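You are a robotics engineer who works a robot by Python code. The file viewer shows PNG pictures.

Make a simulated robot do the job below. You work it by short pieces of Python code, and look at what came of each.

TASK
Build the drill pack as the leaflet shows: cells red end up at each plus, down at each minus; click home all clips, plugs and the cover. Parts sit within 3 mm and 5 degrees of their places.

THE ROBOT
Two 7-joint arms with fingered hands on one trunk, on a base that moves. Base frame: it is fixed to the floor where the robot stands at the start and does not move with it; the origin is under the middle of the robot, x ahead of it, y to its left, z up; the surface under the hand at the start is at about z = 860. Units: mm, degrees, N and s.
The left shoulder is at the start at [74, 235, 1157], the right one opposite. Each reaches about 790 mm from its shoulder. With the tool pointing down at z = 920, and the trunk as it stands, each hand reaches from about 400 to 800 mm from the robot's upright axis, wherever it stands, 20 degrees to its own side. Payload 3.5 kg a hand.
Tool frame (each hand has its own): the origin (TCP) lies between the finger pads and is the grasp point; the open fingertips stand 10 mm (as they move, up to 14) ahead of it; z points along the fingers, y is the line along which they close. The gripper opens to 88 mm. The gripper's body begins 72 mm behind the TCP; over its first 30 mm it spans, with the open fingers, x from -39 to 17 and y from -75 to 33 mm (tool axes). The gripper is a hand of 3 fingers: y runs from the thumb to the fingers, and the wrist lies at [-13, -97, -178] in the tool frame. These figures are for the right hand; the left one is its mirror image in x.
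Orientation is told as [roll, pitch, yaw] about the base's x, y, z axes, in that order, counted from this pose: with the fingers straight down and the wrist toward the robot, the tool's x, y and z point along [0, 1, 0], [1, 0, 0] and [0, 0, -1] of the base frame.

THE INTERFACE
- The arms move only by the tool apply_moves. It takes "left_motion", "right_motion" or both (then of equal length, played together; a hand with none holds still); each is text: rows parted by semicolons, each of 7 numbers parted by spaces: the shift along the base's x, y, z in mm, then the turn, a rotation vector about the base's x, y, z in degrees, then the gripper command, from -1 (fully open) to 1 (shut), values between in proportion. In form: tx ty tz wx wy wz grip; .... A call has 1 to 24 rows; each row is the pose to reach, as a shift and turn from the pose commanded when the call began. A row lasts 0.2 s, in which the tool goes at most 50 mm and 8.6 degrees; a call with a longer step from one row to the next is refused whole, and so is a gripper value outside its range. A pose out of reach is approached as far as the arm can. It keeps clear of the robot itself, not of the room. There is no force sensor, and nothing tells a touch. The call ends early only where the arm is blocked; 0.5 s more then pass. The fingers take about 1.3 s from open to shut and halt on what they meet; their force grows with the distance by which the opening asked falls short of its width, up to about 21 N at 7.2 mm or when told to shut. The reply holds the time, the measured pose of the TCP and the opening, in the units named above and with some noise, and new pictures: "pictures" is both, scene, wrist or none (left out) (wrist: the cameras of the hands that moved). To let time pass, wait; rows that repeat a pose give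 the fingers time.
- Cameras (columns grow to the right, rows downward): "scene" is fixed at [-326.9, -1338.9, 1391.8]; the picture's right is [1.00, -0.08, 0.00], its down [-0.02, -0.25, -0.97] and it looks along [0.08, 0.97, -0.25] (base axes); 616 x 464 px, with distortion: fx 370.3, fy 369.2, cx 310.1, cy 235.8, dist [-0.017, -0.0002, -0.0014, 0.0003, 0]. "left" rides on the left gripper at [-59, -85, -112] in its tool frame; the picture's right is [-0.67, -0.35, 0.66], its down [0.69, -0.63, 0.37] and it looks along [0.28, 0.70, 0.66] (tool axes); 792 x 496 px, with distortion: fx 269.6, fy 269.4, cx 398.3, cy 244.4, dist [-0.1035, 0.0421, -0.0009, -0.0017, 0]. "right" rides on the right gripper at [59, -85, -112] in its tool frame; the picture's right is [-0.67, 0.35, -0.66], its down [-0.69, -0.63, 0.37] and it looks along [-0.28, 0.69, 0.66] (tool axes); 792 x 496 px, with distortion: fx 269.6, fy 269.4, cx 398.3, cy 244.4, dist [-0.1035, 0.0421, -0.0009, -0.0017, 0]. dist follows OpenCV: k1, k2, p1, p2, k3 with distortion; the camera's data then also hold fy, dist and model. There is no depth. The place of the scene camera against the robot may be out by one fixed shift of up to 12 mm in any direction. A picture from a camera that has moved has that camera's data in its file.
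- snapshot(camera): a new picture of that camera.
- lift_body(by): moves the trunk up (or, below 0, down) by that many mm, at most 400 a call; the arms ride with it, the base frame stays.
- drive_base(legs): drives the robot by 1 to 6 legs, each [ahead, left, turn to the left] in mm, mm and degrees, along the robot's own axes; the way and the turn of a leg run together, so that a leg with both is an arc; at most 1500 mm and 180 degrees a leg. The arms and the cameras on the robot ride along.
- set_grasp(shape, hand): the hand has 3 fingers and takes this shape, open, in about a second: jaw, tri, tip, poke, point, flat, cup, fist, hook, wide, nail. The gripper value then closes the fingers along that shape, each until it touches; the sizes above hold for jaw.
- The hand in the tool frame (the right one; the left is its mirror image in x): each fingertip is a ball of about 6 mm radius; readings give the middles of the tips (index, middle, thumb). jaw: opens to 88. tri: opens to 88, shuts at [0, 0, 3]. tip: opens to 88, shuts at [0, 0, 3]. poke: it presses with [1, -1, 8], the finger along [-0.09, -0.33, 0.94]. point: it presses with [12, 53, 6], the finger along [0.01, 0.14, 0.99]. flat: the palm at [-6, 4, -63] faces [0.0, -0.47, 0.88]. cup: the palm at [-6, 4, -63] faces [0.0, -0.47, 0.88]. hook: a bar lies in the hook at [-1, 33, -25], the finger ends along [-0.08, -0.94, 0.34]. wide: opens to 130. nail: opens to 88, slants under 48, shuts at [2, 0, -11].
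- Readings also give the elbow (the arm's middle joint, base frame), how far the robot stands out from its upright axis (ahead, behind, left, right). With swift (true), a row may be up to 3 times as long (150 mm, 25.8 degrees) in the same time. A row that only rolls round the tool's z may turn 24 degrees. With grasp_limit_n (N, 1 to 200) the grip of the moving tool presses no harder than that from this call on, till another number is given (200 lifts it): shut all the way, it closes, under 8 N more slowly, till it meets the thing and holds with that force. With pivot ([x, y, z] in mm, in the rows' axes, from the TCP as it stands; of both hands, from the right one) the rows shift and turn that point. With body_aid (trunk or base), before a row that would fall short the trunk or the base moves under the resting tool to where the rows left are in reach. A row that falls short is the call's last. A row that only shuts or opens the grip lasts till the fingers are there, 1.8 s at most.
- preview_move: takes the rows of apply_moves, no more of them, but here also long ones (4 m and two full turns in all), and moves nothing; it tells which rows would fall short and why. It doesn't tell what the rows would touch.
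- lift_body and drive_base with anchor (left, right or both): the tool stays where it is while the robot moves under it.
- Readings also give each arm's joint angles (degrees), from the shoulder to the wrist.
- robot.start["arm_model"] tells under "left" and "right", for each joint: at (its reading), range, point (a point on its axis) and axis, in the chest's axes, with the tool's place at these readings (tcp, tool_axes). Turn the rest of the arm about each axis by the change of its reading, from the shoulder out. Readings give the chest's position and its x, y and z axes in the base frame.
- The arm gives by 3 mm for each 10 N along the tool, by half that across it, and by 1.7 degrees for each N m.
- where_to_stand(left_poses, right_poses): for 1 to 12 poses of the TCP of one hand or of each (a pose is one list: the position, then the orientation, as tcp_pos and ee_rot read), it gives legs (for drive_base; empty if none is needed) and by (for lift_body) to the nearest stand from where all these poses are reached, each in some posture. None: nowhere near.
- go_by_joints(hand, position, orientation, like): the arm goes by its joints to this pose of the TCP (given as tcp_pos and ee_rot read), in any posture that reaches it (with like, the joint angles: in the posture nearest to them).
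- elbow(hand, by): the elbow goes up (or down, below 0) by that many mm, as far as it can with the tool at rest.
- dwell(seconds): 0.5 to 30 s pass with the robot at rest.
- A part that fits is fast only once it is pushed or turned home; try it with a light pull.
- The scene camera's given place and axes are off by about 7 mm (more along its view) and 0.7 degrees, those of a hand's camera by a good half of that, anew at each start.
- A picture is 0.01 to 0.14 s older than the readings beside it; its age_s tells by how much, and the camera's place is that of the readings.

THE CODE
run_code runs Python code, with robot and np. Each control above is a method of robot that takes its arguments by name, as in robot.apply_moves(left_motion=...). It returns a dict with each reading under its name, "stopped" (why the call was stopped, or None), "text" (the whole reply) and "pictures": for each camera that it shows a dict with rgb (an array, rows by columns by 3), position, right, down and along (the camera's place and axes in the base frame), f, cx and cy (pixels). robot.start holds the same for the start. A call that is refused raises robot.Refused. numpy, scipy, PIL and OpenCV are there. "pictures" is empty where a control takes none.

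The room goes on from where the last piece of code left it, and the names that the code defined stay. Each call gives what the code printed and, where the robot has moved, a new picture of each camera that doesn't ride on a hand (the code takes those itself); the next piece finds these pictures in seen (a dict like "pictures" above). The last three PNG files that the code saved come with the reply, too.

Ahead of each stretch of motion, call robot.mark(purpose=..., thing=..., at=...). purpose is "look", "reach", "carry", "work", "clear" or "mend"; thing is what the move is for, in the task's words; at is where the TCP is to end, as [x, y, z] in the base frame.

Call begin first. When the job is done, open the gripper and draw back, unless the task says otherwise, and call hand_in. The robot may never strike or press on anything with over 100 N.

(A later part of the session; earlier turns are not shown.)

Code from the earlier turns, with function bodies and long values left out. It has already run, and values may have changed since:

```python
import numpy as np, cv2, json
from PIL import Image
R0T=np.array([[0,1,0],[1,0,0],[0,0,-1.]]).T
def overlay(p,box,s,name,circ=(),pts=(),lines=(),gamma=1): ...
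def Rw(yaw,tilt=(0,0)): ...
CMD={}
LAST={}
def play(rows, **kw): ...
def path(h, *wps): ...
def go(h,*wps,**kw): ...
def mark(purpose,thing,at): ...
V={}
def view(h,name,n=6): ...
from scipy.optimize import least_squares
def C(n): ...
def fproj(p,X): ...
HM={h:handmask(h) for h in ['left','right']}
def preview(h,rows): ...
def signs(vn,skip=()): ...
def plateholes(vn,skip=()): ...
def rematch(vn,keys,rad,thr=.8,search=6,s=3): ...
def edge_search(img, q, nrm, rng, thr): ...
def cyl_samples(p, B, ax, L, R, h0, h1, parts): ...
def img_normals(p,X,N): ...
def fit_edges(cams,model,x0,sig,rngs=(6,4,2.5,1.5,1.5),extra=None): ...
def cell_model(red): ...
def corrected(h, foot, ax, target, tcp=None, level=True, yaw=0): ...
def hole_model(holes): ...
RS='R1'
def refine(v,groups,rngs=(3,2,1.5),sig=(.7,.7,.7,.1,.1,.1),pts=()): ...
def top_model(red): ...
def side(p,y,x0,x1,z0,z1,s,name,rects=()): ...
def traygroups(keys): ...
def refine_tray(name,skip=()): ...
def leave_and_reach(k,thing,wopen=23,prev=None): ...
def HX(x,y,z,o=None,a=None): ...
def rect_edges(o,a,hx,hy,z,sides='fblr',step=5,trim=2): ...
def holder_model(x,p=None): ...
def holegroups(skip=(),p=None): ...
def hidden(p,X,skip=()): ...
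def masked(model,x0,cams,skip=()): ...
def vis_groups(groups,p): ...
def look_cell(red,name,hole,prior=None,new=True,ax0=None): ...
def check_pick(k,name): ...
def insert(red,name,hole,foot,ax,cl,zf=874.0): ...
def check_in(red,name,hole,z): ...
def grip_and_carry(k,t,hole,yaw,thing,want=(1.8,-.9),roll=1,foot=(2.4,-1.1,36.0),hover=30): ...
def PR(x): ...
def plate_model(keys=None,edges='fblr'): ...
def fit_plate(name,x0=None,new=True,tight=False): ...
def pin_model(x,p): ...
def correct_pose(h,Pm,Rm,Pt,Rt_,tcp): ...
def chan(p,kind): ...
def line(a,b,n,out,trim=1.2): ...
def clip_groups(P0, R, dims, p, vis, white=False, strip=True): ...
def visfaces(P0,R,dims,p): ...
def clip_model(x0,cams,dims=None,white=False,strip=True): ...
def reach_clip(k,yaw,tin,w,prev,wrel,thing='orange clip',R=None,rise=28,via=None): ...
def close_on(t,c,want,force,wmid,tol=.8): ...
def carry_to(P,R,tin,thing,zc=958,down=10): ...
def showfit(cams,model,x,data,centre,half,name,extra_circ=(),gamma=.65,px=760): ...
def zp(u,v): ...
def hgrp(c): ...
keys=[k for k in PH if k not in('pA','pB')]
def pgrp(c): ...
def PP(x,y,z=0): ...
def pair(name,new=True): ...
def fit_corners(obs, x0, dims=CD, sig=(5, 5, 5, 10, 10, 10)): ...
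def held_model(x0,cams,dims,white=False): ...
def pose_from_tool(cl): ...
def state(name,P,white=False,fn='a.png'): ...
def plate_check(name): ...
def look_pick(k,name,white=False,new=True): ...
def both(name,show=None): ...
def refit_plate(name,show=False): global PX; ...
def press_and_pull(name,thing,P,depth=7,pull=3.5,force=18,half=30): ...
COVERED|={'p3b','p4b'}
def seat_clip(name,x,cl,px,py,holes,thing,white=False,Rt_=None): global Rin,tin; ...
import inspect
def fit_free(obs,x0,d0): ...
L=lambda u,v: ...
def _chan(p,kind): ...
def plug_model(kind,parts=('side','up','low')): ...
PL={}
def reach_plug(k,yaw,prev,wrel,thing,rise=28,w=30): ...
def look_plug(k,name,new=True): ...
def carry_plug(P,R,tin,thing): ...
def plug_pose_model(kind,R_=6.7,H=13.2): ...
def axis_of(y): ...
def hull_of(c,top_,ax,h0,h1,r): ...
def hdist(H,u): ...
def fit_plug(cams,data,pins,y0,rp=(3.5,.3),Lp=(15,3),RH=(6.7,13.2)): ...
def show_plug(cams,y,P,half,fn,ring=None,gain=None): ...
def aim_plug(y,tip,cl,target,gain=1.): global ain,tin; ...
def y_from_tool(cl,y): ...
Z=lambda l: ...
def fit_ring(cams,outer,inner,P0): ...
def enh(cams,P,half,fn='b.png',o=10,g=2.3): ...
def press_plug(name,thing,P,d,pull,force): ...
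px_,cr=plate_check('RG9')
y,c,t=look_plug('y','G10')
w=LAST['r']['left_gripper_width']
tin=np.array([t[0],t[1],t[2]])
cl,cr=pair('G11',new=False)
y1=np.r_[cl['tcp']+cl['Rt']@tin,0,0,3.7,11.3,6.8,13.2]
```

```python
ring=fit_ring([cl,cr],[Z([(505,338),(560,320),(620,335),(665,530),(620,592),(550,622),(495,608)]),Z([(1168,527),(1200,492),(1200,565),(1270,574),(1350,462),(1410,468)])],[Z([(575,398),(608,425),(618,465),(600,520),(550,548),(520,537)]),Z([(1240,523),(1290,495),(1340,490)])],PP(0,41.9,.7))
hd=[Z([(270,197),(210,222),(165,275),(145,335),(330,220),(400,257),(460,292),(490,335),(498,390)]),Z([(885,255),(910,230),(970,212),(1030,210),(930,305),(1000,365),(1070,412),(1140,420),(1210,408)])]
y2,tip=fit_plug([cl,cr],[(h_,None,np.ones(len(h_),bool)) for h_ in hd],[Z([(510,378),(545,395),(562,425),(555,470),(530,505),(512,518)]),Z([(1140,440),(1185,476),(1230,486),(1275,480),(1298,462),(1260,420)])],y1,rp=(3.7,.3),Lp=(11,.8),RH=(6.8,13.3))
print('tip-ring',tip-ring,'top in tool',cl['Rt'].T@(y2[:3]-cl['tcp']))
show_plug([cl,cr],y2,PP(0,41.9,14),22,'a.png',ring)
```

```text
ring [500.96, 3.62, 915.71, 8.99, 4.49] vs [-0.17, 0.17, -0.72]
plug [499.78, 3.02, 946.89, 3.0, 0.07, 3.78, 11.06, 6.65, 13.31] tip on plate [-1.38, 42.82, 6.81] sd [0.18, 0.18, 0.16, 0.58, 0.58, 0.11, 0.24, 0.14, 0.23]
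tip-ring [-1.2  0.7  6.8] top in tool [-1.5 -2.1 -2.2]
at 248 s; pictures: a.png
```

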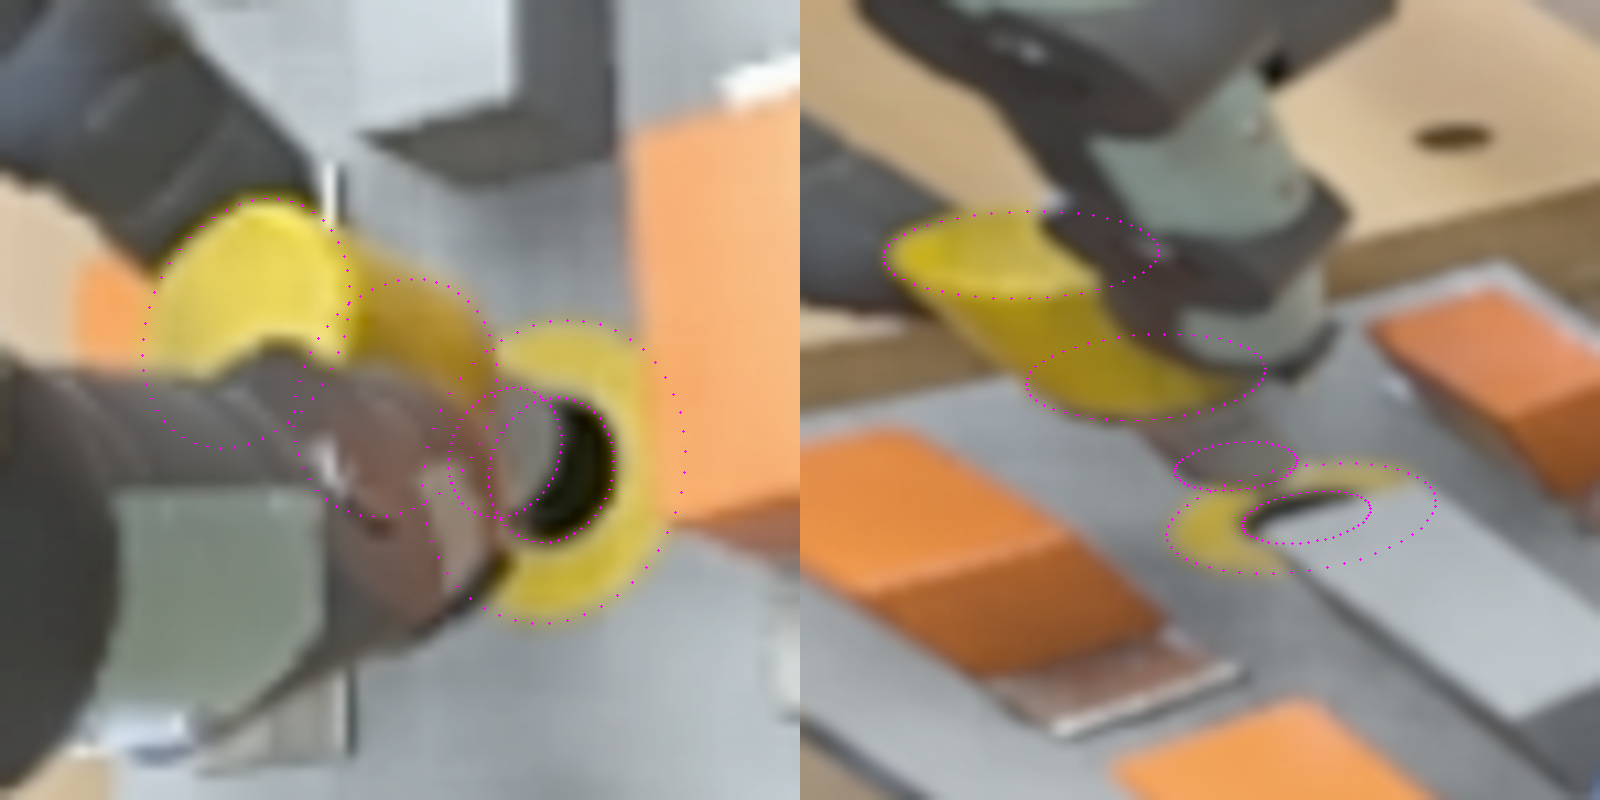

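```python
pos,R=aim_plug(y2,tip,cl,ring+[0,0,2.2],gain=.8)
go('left',dict(p=pos,R=R,n=2))
view('left','G12',12);view('right','RG12',12);cl,cr=pair('G12',new=False);print(cl['tcp'],cl['tcp']-CMD['left']['p'])
y1=y_from_tool(cl,y2);print(y1,y1[:3]-axis_of(y1)*(y1[6]+y1[8])-ring)
show_plug([cl,cr],y1,PP(0,41.9,12),20,'a.png',ring)
enh([cl,cr],PP(0,41.9,12),20,'c.png',10,1.7)
```

```text
move [ 1.2  0.1 -4.6] [ -1.1  -1.7 -58. ]
t 248.8 left cmd [503.7   0.9 939.4] meas [503.7   0.2 942.2] [ -1.3  -1.6 -57.9] w 8.6 [[-0.2, 8.8, 4.4], [7.0, -2.1, -49.1], [-0.9, -12.0, 1.5]]
([-0.8, 0.45, -0.39, 0.06, -0.03, -0.12], 59, 57) ([-0.96, -0.23, 0.22, 0.01, 0.05, -0.13], 78, 73)
[504.1   2.  940.5] [0.3 1.1 1.1]
[501.6   3.1 942.7   1.1   0.3   3.8  11.1   6.7  13.3] [ 0.6 -0.1  2.6]
at 249 s; pictures: scene, a.png, c.png
```

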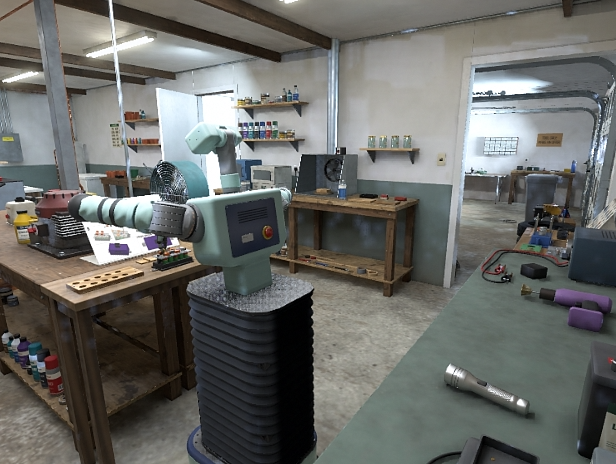

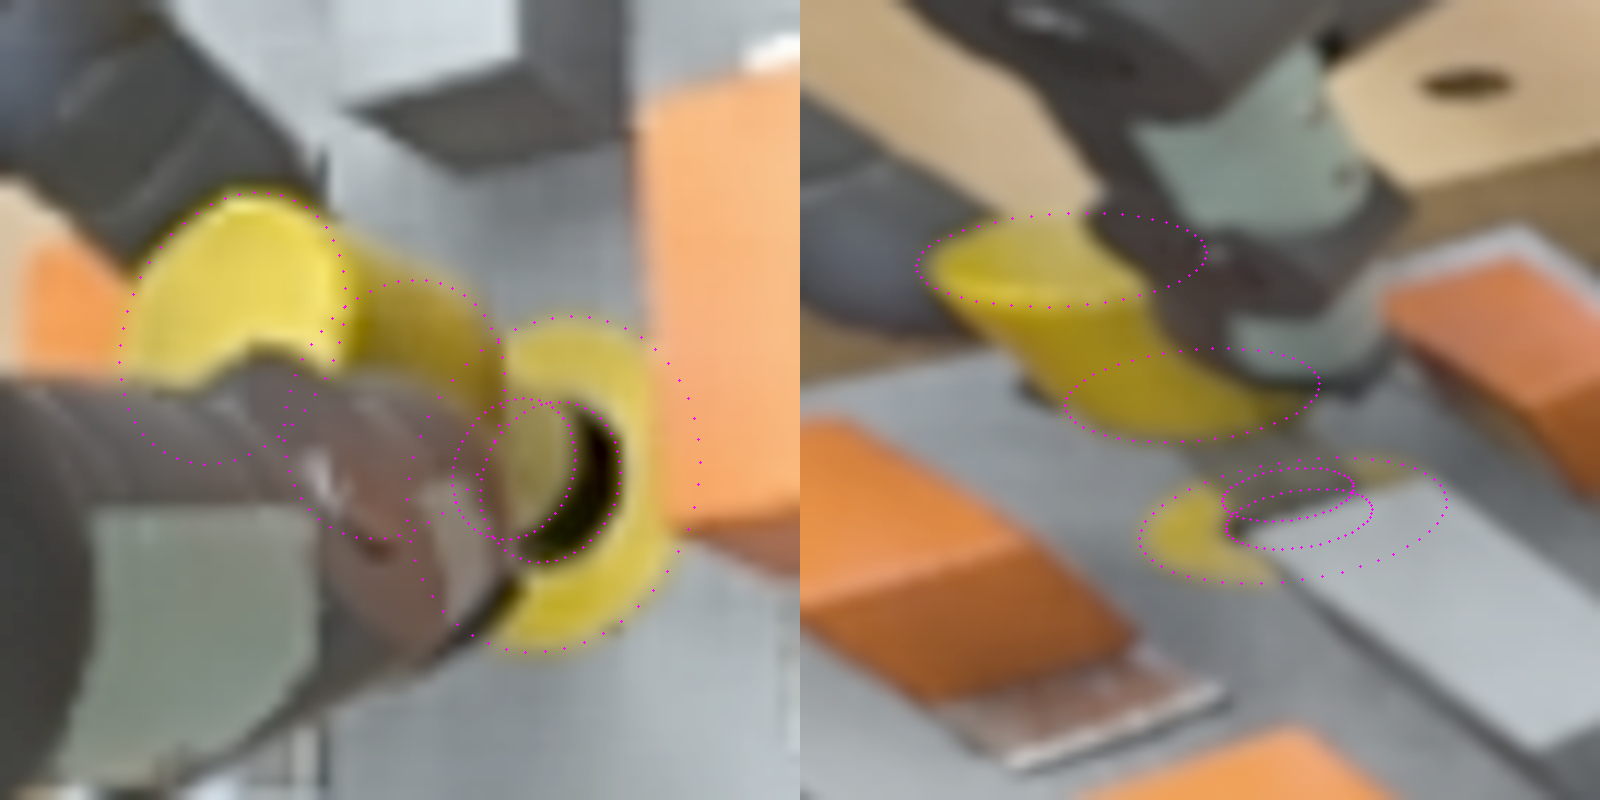

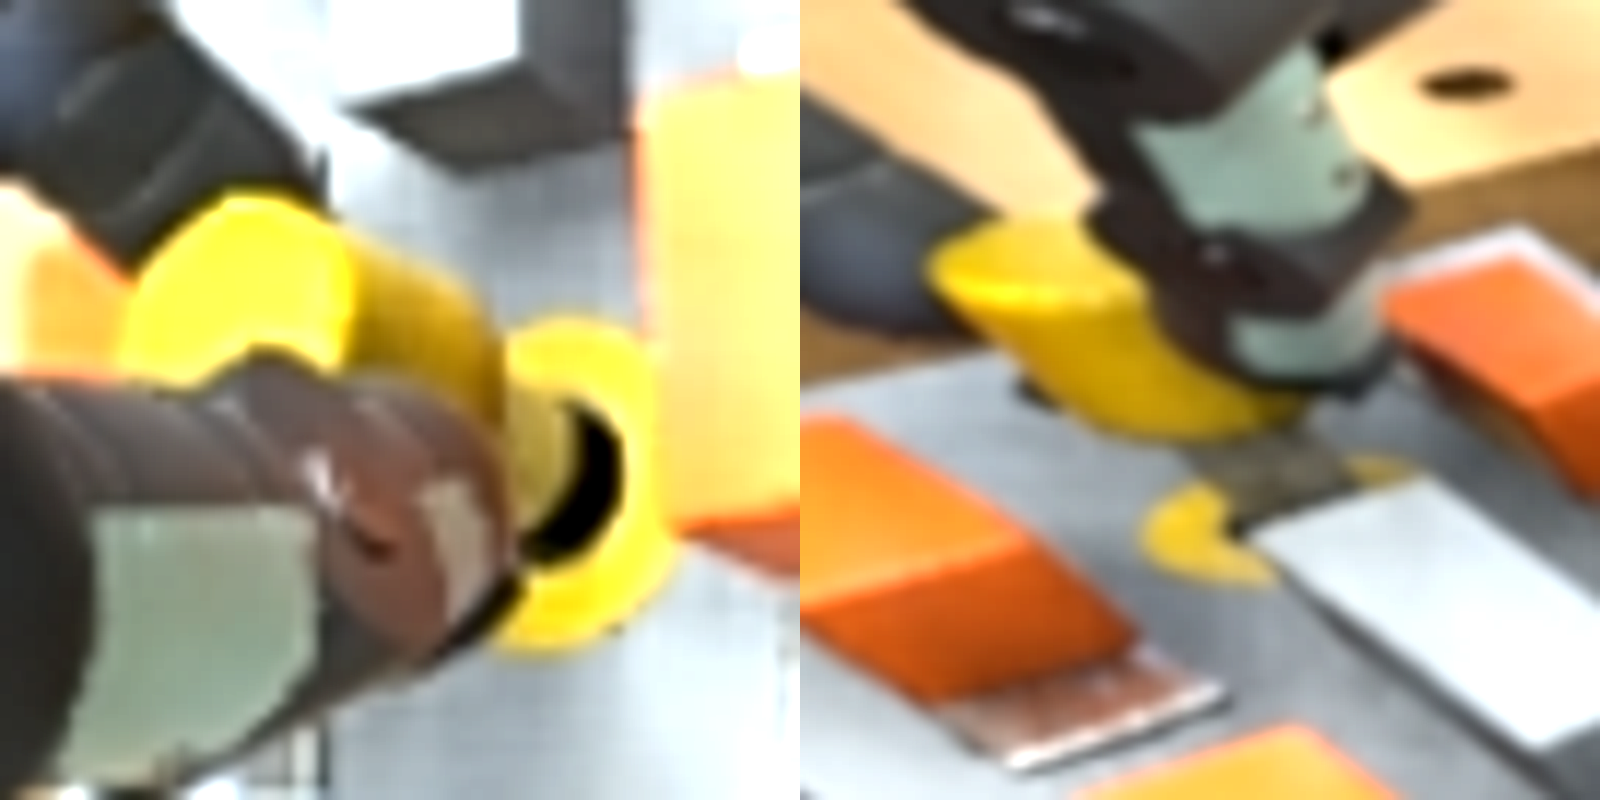

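```python
go('left',dict(d=[-.75,.35,-.4],n=1),dict(d=[0,0,-.8],n=1),dict(d=[0,0,-5],n=2))
view('left','G13',8);view('right','RG13',8);cl,cr=pair('G13',new=False);o=cl['tcp']-CMD['left']['p'];print(cl['tcp'],o)
y1=y_from_tool(cl,y2);print(y1)
show_plug([cl,cr],y1,PP(0,41.9,10),20,'a.png',ring)
```

```text
t 249.7 left cmd [503.    1.3 933.2] meas [502.1   1.8 936. ] [ -1.1  -1.6 -58.1] w 8.6 [[-0.2, 8.8, 4.4], [7.0, -2.1, -49.1], [-0.9, -12.0, 1.5]]
([0.93, 0.69, 0.1, 0.07, -0.07, -0.19], 57, 51) ([-0.94, -0.42, 0.25, 0.01, 0.03, -0.13], 75, 72)
[502.6   2.1 935.2] [-0.4  0.8  2. ]
[500.2   3.2 937.4   1.1   0.2   3.8  11.1   6.7  13.3]
at 250 s; pictures: scene, a.png
```

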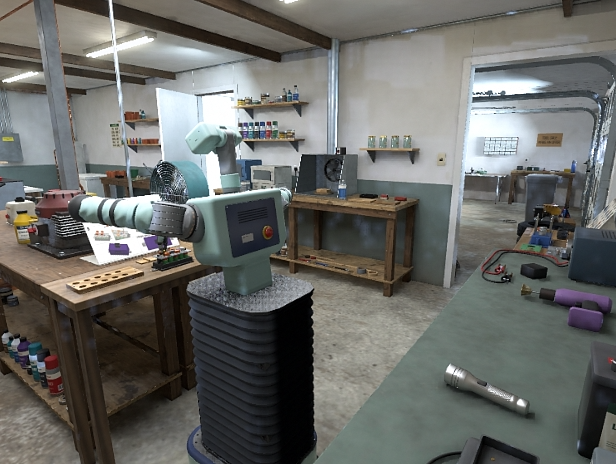

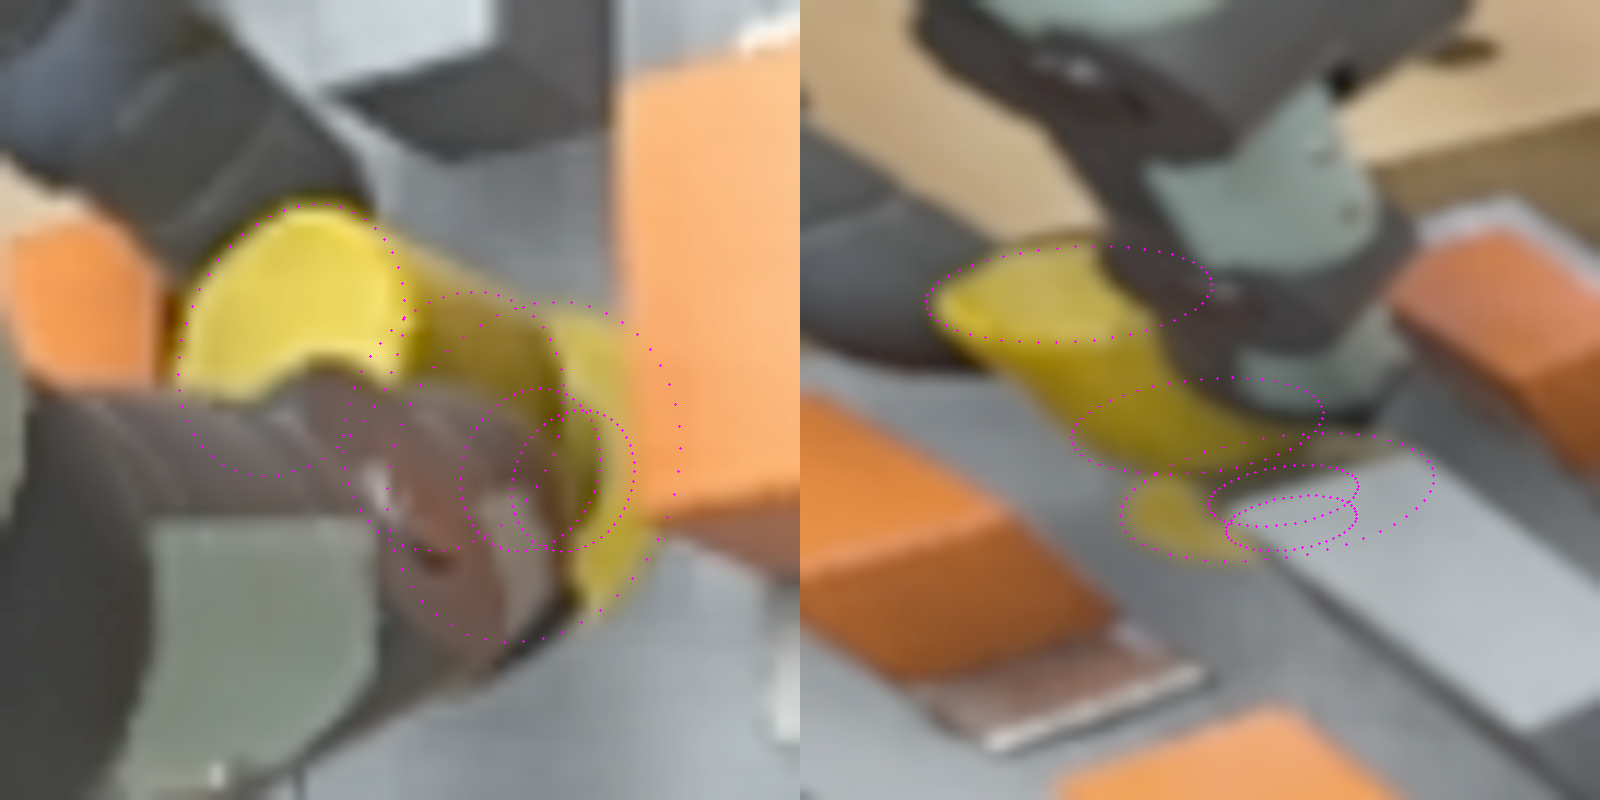

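```python
go('left',dict(d=[.5,.3,-8],n=3))
COVERED.update(keys)
view('left','G14',6);view('right','RG14',6);cl,cr=pair('G14',new=False);o=cl['tcp']-CMD['left']['p'];print(cl['tcp'],o,y_from_tool(cl,y2))
assert o[2]<4.5
mark('work','yellow plug',CMD['left']['p']-[0,0,2])
go('left',dict(d=[0,0,-7],n=3),grasp_limit_n=15)
view('left','G14p',6);view('right','RG14p',6);cl,cr=pair('G14p',new=False);print('tcp',cl['tcp'],cl['tcp']-CMD['left']['p'])
go('left',dict(d=[0,0,9.5],n=3))
view('left','G14u',6);view('right','RG14u',6);V['G14u']['dv']=np.array([-.3,1,.3,0,0,0.]);V['RG14u']['tool']=V['RG14']['tool'];V['RG14u']['dv']=V['RG14']['dv']
ims=[]
for n in ['G14','G14p','G14u']:
    showfit([C(n),C('R'+n)],None,None,None,PP(0,50,4),36,'b.png',px=520,gamma=.8);ims.append(np.array(Image.open('b.png')))
Image.fromarray(np.vstack(ims)).save('b.png')
```

```text
t 250.7 left cmd [503.5   1.6 925.2] meas [502.2   1.1 927.5] [ -1.   -1.7 -58. ] w 8.9 [[-0.2, 8.8, 4.4], [7.0, -2.1, -49.1], [-0.9, -12.0, 1.5]]
([0.59, 0.84, -0.75, 0.06, -0.02, -0.12], 54, 53) ([-1.15, -0.41, 0.37, 0.02, 0.05, -0.13], 75, 70)
[502.9   2.4 927.1] [-0.5  0.8  1.9] [500.5   3.5 929.3   1.1   0.2   3.8  11.1   6.7  13.3]
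t 251.5 left cmd [503.5   1.6 918.2] meas [502.7   0.5 926.3] [ -1.1  -1.8 -57.9] w 7.5 [[-2.4, 8.7, 3.8], [7.0, -2.2, -48.4], [-1.6, -10.8, 2.5]]
([1.04, 0.46, -1.2, 0.05, -0.03, -0.05], 53, 52) ([-1.84, -0.08, 0.67, 0.02, 0.03, -0.11], 75, 72)
tcp [503.    3.  925.3] [-0.5  1.4  7.1]
t 252.5 left cmd [503.5   1.6 927.7] meas [503.6   1.2 931. ] [ -1.2  -1.6 -58.1] w 6.7 [[-0.5, 8.6, 3.8], [7.0, -2.2, -48.4], [-0.8, -11.8, 1.6]]
at 253 s; pictures: scene, b.png
```

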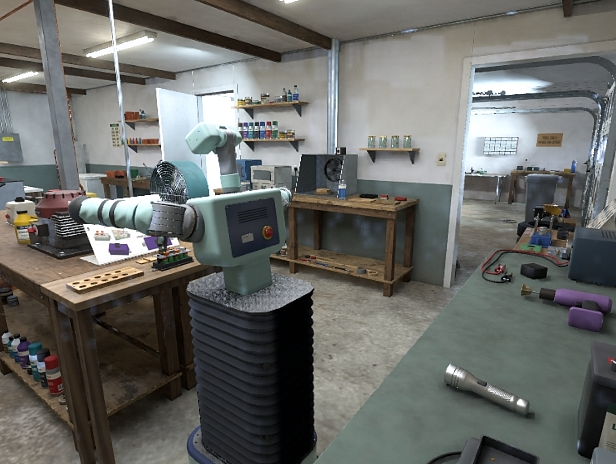

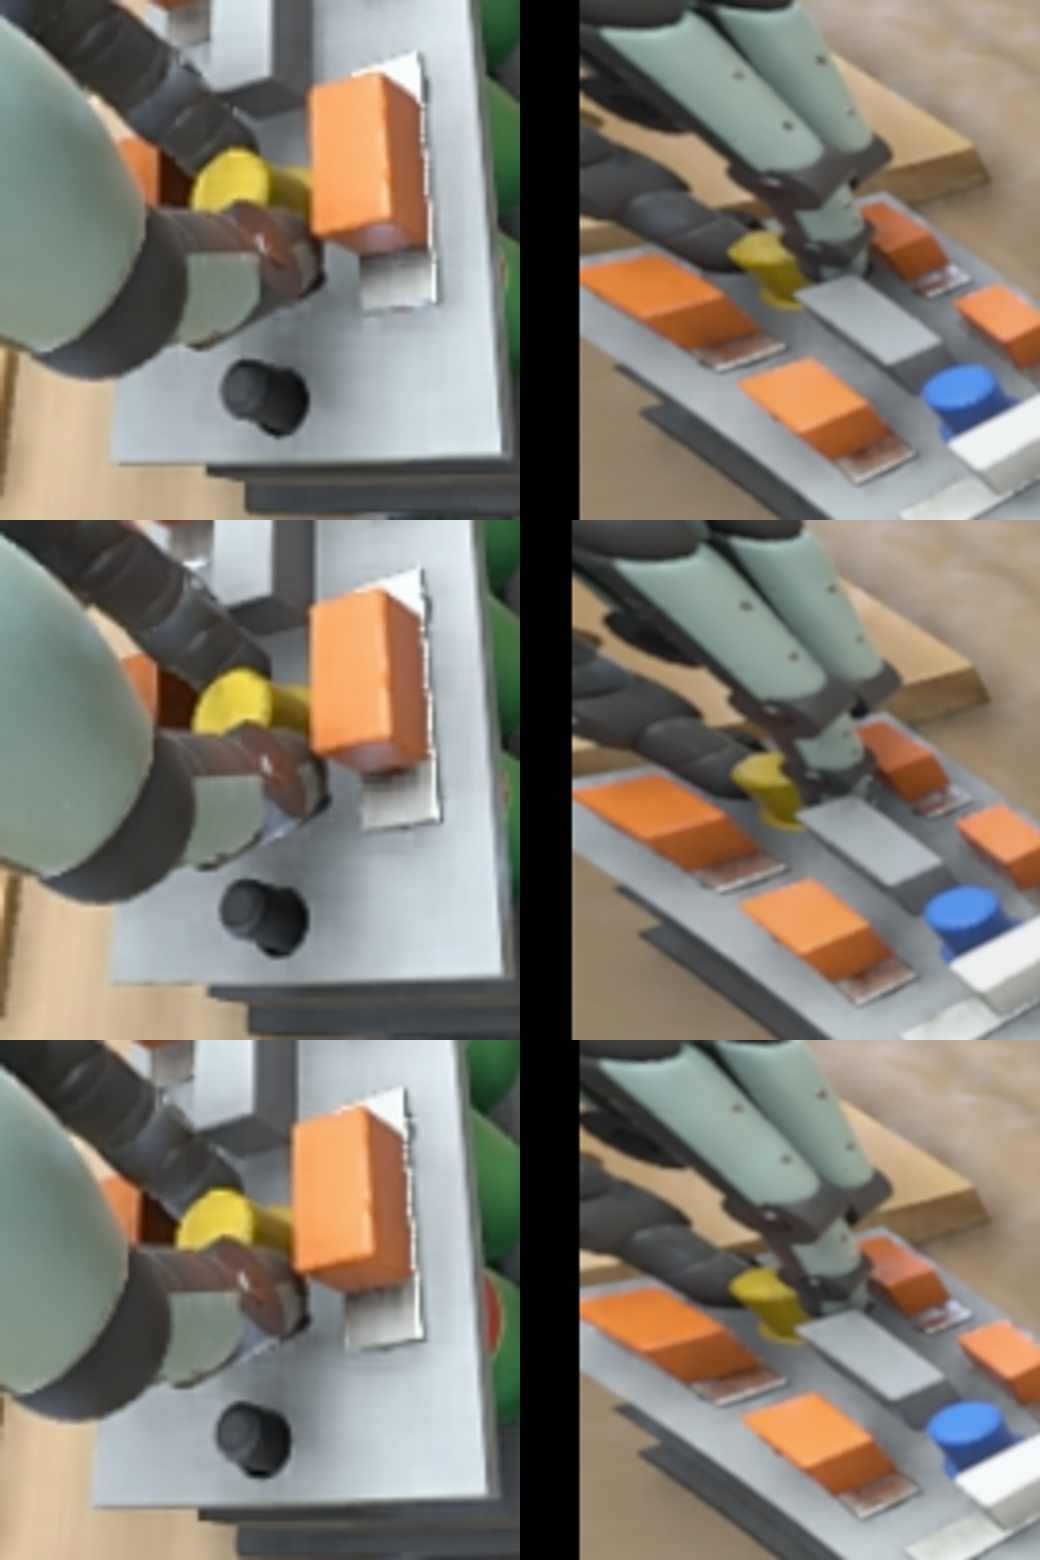

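```python
P=np.array([540,-400,900.]);good=[]
for n in V:
    c_=C(n);h=V[n]['hand'];u=fproj(c_,P)[0];d=P-c_['position']
    if d@c_['along']>0 and 15<u[0]<777 and 15<u[1]<481 and HM[h][int(u[1]),int(u[0])]==0: good.append(n);print(n,int(np.linalg.norm(d)),c_['position'].round(0),u.round(0),end=' | ')
```

```text
K18 465 [ 468.   33. 1054.] [339. 137.] | K19 465 [ 467.   36. 1047.] [338. 141.] | K20 464 [ 467.   36. 1042.] [336. 139.] | K20p 463 [ 467.   36. 1040.] [337. 137.] | K20u 463 [ 468.   35. 1043.] [337. 138.] | K22 472 [ 427.   33. 1050.] [326. 160.] | K23a 475 [ 424.   37. 1044.] [333. 161.] | K23 472 [ 424.   36. 1040.] [331. 160.] | K23p 473 [ 424.   37. 1038.] [331. 159.] | K23u 474 [ 424.   37. 1042.] [332. 160.] | W0 471 [ 426.   35. 1042.] [333. 159.] | G11 492 [ 411.   47. 1061.] [421.  37.] | G12 493 [ 413.   51. 1055.] [426.  41.] | G13 492 [ 412.   51. 1050.] [423.  39.] | G14 490 [ 412.   52. 1042.] [420.  34.] | G14p 490 [ 412.   52. 1039.] [420.  33.] | G14u 491 [ 413.   52. 1044.] [422.  36.] |
at 253 s; pictures: none, as the robot has not moved
```

```python
ims=[]
for n in['K19','K23','G14u']:
    c_=C(n);u=fproj(c_,P)[0];box=(int(u[0])-66,int(u[1])-66,int(u[0])+66,int(u[1])+66);print(n,box)
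    ims.append(overlay(c_,box,4,None,gamma=.8))
Image.fromarray(np.hstack(ims)).save('a.png')
Image.fromarray(V['R0']['rgb']).resize((1584,992),Image.BICUBIC).save('b.png');print(C('R0')['position'],C('R0')['tcp'])
Image.fromarray(V['L0']['rgb']).resize((1584,992),Image.BICUBIC).save('c.png')
```

```text
K19 (272, 75, 404, 207)
K23 (265, 94, 397, 226)
G14u (356, -31, 488, 101)
[ 337.8 -134.7 1232.5] [ 424.2 -196.  1117.7]
at 253 s; pictures: a.png, b.png, c.png
```

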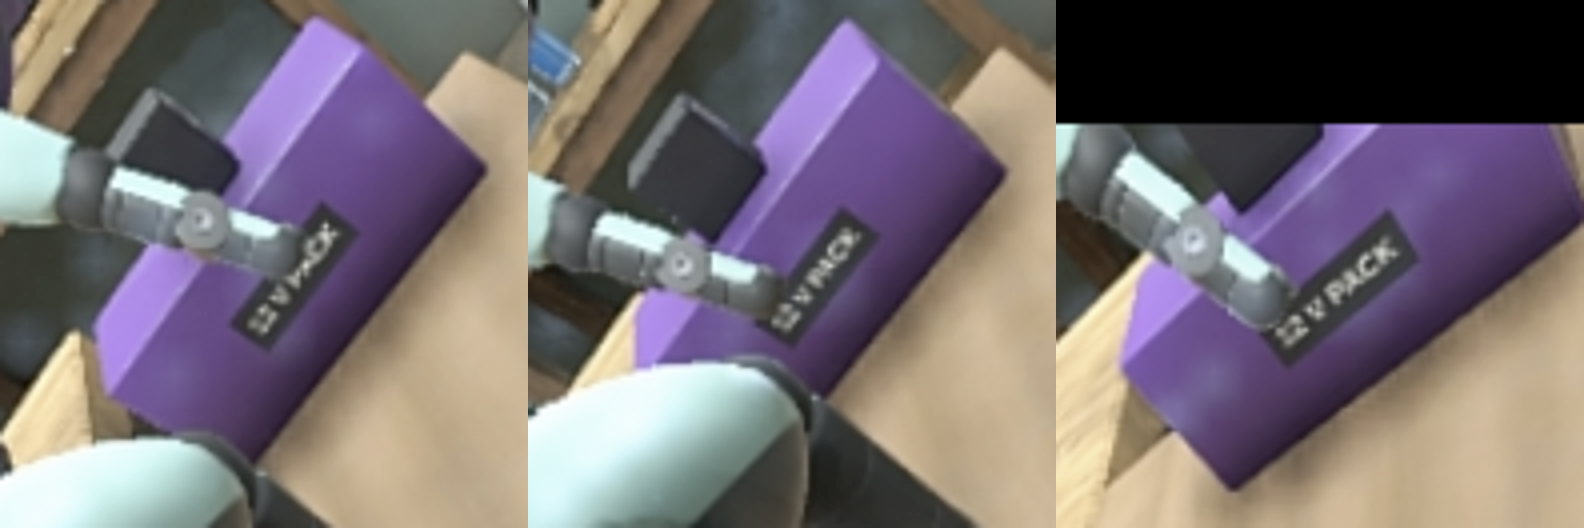

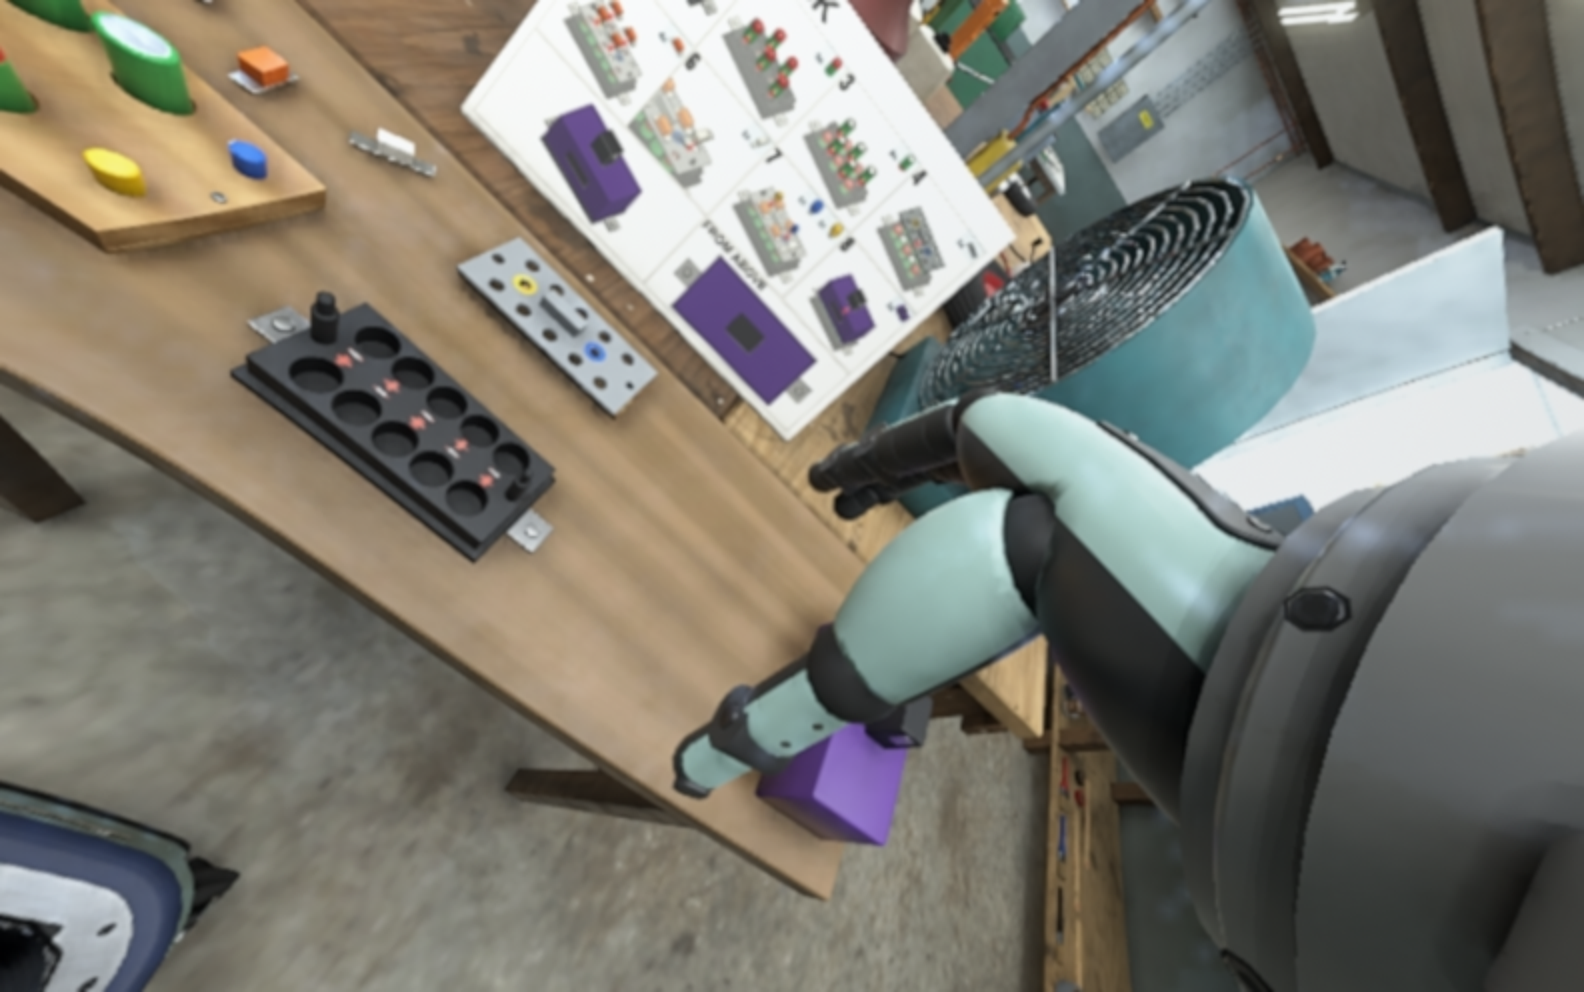

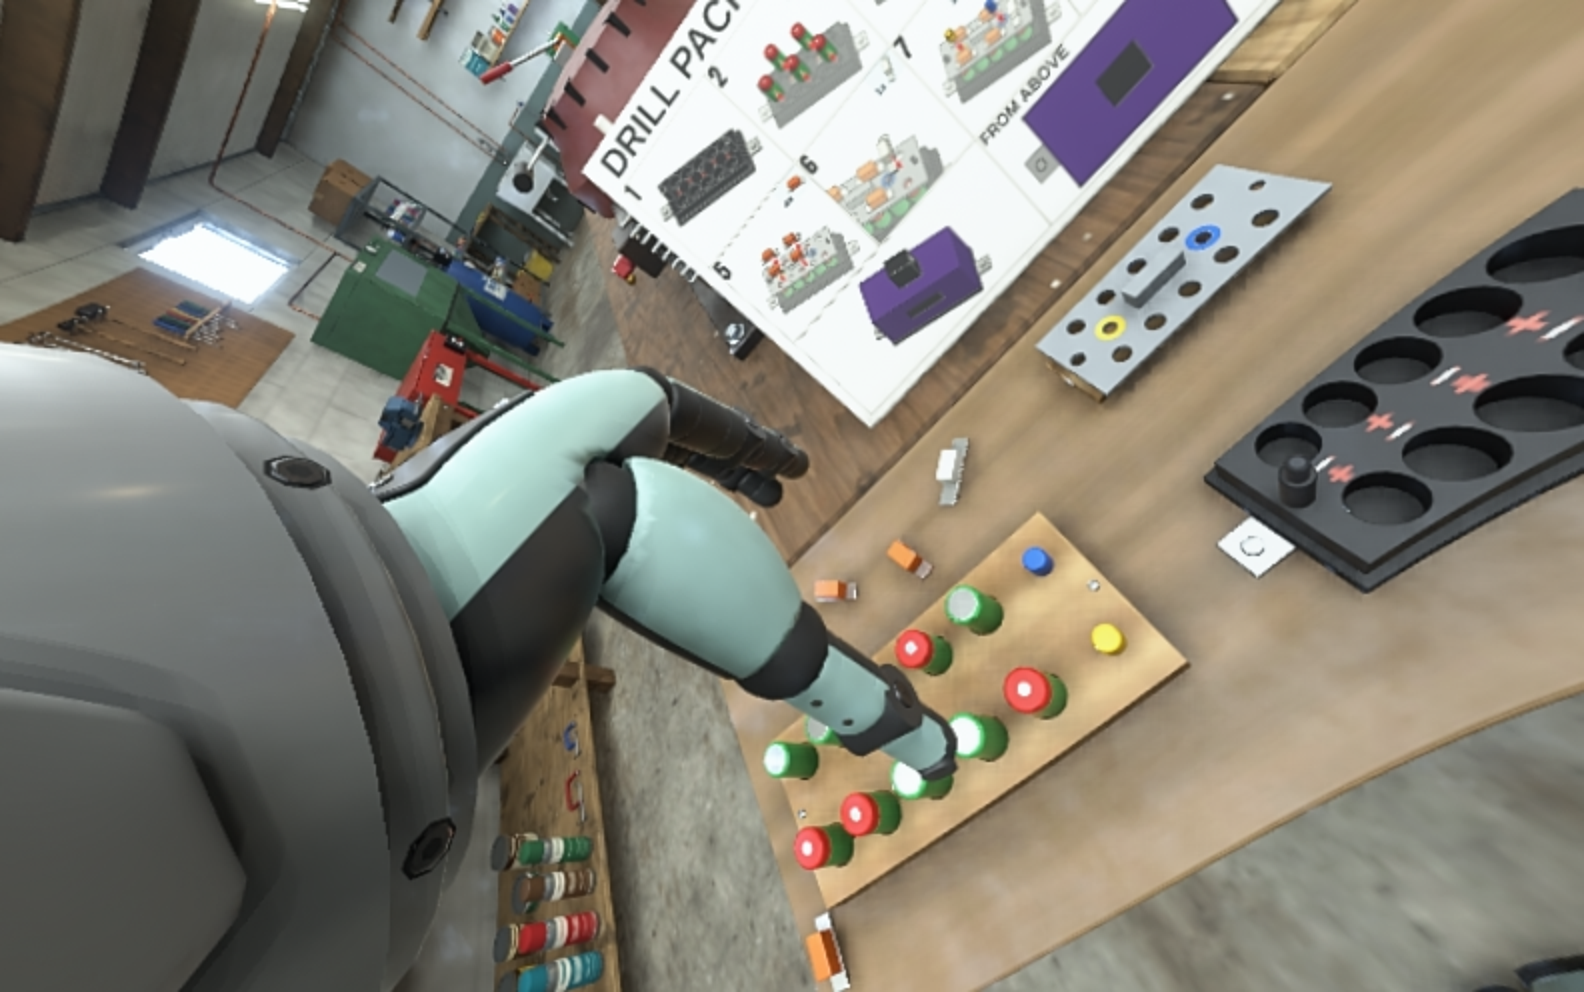

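```python
def cov_pt(x,D,k):
    kind,su,sv=k;hl,hw,H,kl,kw,kh=D
    loc={'b':[su*hl,sv*hw,0],'t':[su*hl,sv*hw,H],'f':[su*kl,sv*kw,H],'k':[su*kl,sv*kw,H+kh]}[kind]
    return x[:3]+PR(x)@np.array(loc)
def bx(box,off,s): return lambda u,v: np.array([(u-off+.5)/s-.5+box[0],(v+.5)/s-.5+box[1]])
a_=bx((272,75),0,4);b_=bx((265,94),528,4);g_=bx((356,-31),1056,4);r_=bx((0,0),0,2)
V['RW0']['tool']=V[RS]['tool'];V['RW0']['dv']=V['RK1']['dv'].copy()
cobs=[('K19',('t',-1,-1),a_(315,15)),('K19',('t',-1,1),a_(362,45)),('K19',('b',-1,1),a_(488,171)),('K19',('t',1,-1),a_(92,327)),('K19',('t',1,1),a_(110,393)),('K19',('k',-1,-1),a_(153,88)),('K19',('k',-1,1),a_(167,99)),('K19',('f',-1,1),a_(240,165)),
('K23',('t',-1,-1),b_(848,18)),('K23',('t',-1,1),b_(879,55)),('K23',('b',-1,1),b_(1008,173)),('K23',('k',-1,-1),b_(682,93)),('K23',('k',-1,1),b_(693,107)),('K23',('f',-1,1),b_(768,171)),('K23',('k',1,1),b_(632,188)),('K23',('k',1,-1),b_(628,172)),('K23',('f',1,1),b_(710,246)),
('G14u',('t',1,1),g_(1122,372)),('G14u',('b',1,1),g_(1234,492)),('G14u',('f',1,1),g_(1238,211)),
('R0',('b',-1,1),r_(757,793)),('R0',('t',-1,1),r_(812,795)),('R0',('t',-1,-1),r_(885,845)),('R0',('k',-1,-1),r_(924,745)),('RW0',('b',1,1),r_(1087,801))]
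def fit_cov(cobs,y0,fixD=False):
    cs={n:(C(n) if isinstance(n,str) else None) for n,_,_ in cobs}
    def f(y):
        x=np.r_[y[:3],0,0,y[3]];return np.r_[np.concatenate([(fproj(cs[n],cov_pt(x,y[4:],k))[0]-u)/.5 for n,k,u in cobs]),(y[2]-862)/1]
    s=least_squares(f,y0,loss='soft_l1');print(s.x.round(1).tolist(),(f(s.x)[:-1]*.5).round(1),np.sqrt(np.diag(np.linalg.inv(s.jac.T@s.jac))).round(1));return np.r_[s.x[:3],0,0,s.x[3]],s.x[4:]
CX,CDm=fit_cov(cobs,np.array([540,-400,862,0,82,41,62,18,12,28.]))
def cov_lines(x,D):
    L=[]
    for a,b in(('b','t'),('f','k')):
        for su,sv in[(1,1),(1,-1),(-1,-1),(-1,1)]:
            L+=[(cov_pt(x,D,(a,su,sv)),cov_pt(x,D,(b,su,sv)))]+[(cov_pt(x,D,(k,su,sv)),cov_pt(x,D,(k,-sv,su))) for k in(a,b)]
    return L
ims=[]
for n in['K19','K23','R0']:
    c_=C(n);u=fproj(c_,CX[:3]+[0,0,40])[0];box=(int(u[0])-66,int(u[1])-66,int(u[0])+66,int(u[1])+66)
    ims.append(overlay(c_,box,4,None,gamma=.8,lines=cov_lines(CX,CDm)))
Image.fromarray(np.hstack(ims)).save('a.png')
overlay(C('RW0'),(480,330,700,496),5,'b.png',gamma=.8,lines=cov_lines(CX,CDm));0
```

```text
[535.5, -421.9, 860.8, 1.5, 80.0, 39.6, 66.9, 19.1, 10.4, 38.6] [-1.4  0.  -1.2  0.  -0.5 -0.8  0.1 -1.4 -1.2 -0.1 -0.6 -0.2 -2.7 -0.3  0.4 -0.  -1.3  0.6 -0.6  1.5 -0.1  0.2  0.4  0.6 -1.8  0.4  0.5 -0.2 -0.3  0.2  0.7
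  0.2  1.4 -0.2 -0.  -1.8  0.2  0.   2.   1.2 -2.   0.8 -0.1  1.  -0.5  0.9 -2.5  0.7  0.  -1.4] [0.3 1.  0.7 0.3 0.4 0.9 0.7 0.4 1.2 0.6]
at 253 s; pictures: a.png, b.png
```

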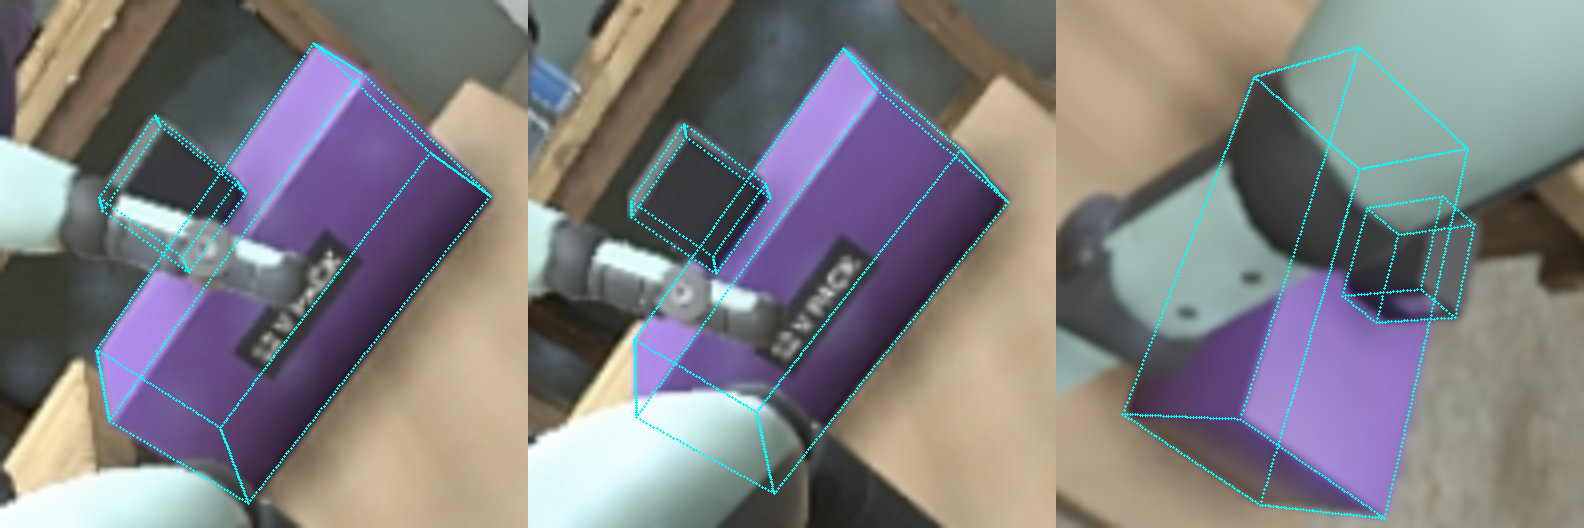

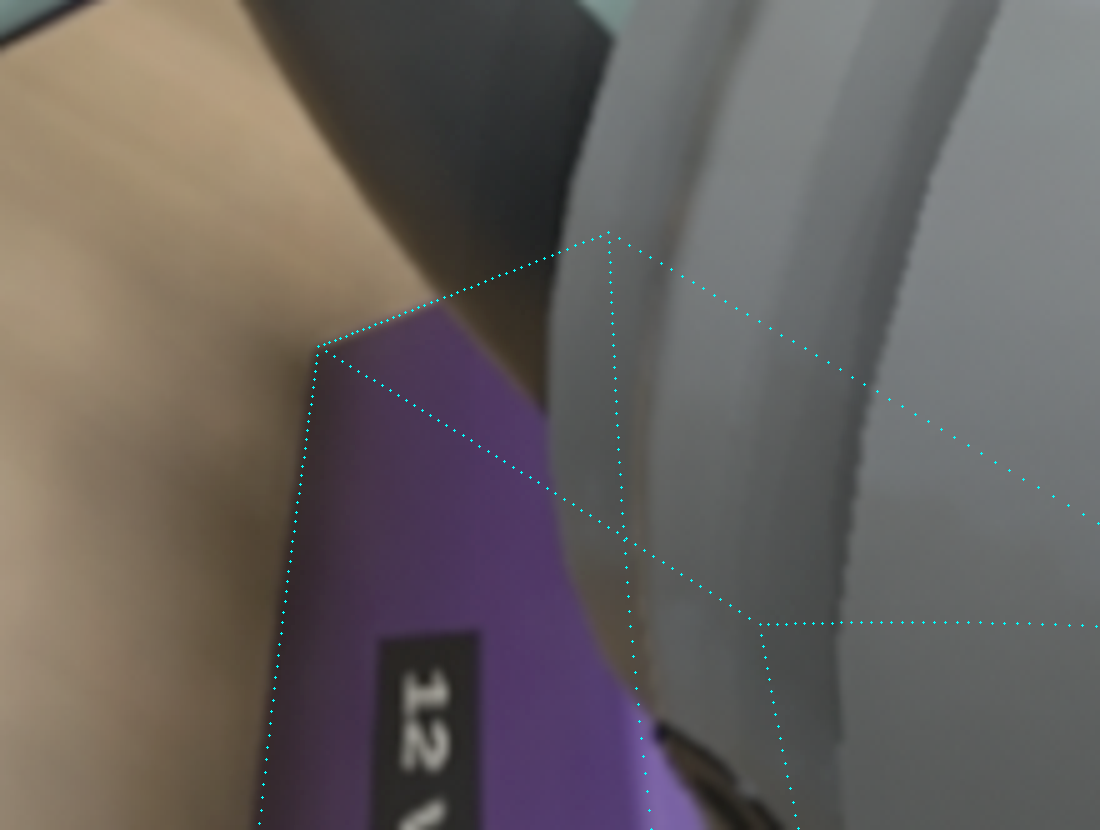

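```python
RLo=Rw(-58,(0,-28))
tgL=np.array([528,118,940.]);p0=CMD['left']['p']
rows=path('left',dict(d=[0,0,-3.5],n=1))
rows2=path('left',dict(d=[0,0,20],n=1),dict(p=p0+[4,25,34],n=1),dict(p=tgL,R=RLo,v=30))
print(preview('left',rows2),(RLo.as_matrix()@R0T).round(2))
play({'left':rows})
mark('clear','yellow plug',tgL)
go('left',dict(d=[-.8,1.3,0],w=17,n=1),dict(d=[0,0,0],n=2))
print(LAST['r']['left_gripper_width'])
```

```text
every row is in reach [[ 0.8  0.5  0.2]
 [ 0.5 -0.8 -0.4]
 [ 0.   0.5 -0.9]]
t 253.2 left cmd [503.5   1.6 924.2] meas [501.9   1.6 927.9] [ -1.2  -1.7 -58.1] w 7.3 [[0.2, 9.0, 4.3], [7.4, -2.3, -49.5], [-0.8, -11.8, 1.6]]
t 255.1 left cmd [502.7   2.9 924.2] meas [502.3   2.2 927.2] [ -1.2  -1.6 -58.1] w 15.0 [[0.1, 15.0, 3.5], [7.4, -2.3, -49.5], [-1.1, -14.9, 2.3]]
15.0
at 255 s; pictures: scene
```

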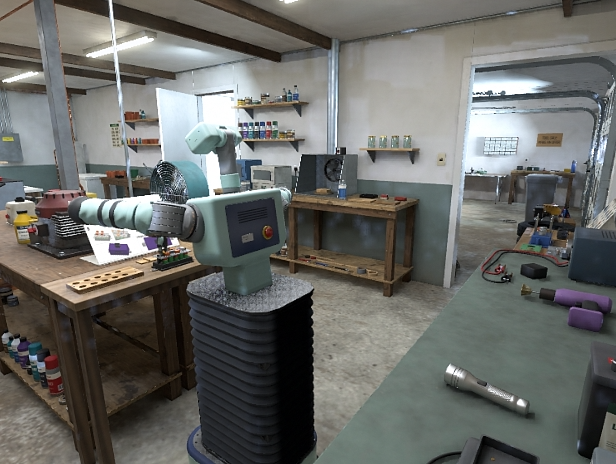

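```python
p0=CMD['left']['p']
go('left',dict(d=[0,0,7],n=1),dict(d=[0,0,15],n=1),dict(p=p0+[4,25,35],n=1),dict(p=tgL,R=RLo,v=30))
view('left','O1',12);view('right','RO1',12);cl,cr=pair('O1',new=False)
px_,_=plate_check('RO1')
showfit([cl,cr],None,None,None,PP(0,0,-10),85,'a.png',px=800,gamma=.85)
Image.fromarray(V['O1']['rgb']).resize((1584,992),Image.BICUBIC).save('b.png')
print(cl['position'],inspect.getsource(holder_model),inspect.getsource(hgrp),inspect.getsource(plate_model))
```

```text
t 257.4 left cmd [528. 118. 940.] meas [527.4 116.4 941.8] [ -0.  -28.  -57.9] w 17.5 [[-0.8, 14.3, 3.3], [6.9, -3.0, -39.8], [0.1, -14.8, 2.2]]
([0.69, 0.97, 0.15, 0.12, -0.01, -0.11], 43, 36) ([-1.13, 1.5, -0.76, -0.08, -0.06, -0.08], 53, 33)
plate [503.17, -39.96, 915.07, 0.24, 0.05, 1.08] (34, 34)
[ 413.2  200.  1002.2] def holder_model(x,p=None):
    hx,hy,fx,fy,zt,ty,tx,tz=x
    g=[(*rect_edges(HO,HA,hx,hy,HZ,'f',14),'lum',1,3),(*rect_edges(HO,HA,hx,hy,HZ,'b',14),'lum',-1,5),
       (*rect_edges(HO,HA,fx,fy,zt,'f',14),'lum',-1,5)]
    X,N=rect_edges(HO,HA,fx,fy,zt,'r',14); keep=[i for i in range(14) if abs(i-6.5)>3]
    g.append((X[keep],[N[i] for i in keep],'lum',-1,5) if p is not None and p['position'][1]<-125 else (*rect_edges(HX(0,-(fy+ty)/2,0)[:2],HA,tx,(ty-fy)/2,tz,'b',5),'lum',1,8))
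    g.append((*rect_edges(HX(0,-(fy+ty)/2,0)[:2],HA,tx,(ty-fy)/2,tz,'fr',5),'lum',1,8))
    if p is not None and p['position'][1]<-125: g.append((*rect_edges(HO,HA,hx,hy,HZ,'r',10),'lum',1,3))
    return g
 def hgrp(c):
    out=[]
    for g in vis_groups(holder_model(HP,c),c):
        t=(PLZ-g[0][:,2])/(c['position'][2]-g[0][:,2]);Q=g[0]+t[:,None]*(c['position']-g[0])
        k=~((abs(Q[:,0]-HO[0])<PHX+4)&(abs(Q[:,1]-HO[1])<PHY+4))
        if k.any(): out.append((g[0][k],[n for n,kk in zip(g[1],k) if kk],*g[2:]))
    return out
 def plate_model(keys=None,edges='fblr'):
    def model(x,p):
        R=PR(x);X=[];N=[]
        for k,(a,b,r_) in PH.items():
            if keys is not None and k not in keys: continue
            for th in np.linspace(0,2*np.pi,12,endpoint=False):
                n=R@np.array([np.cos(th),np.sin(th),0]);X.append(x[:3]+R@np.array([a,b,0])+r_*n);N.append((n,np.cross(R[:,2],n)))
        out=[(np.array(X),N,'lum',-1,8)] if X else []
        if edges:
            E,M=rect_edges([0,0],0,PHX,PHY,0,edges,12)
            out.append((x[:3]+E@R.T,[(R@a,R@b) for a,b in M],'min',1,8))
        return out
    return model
at 257 s; pictures: scene, a.png, b.png
```

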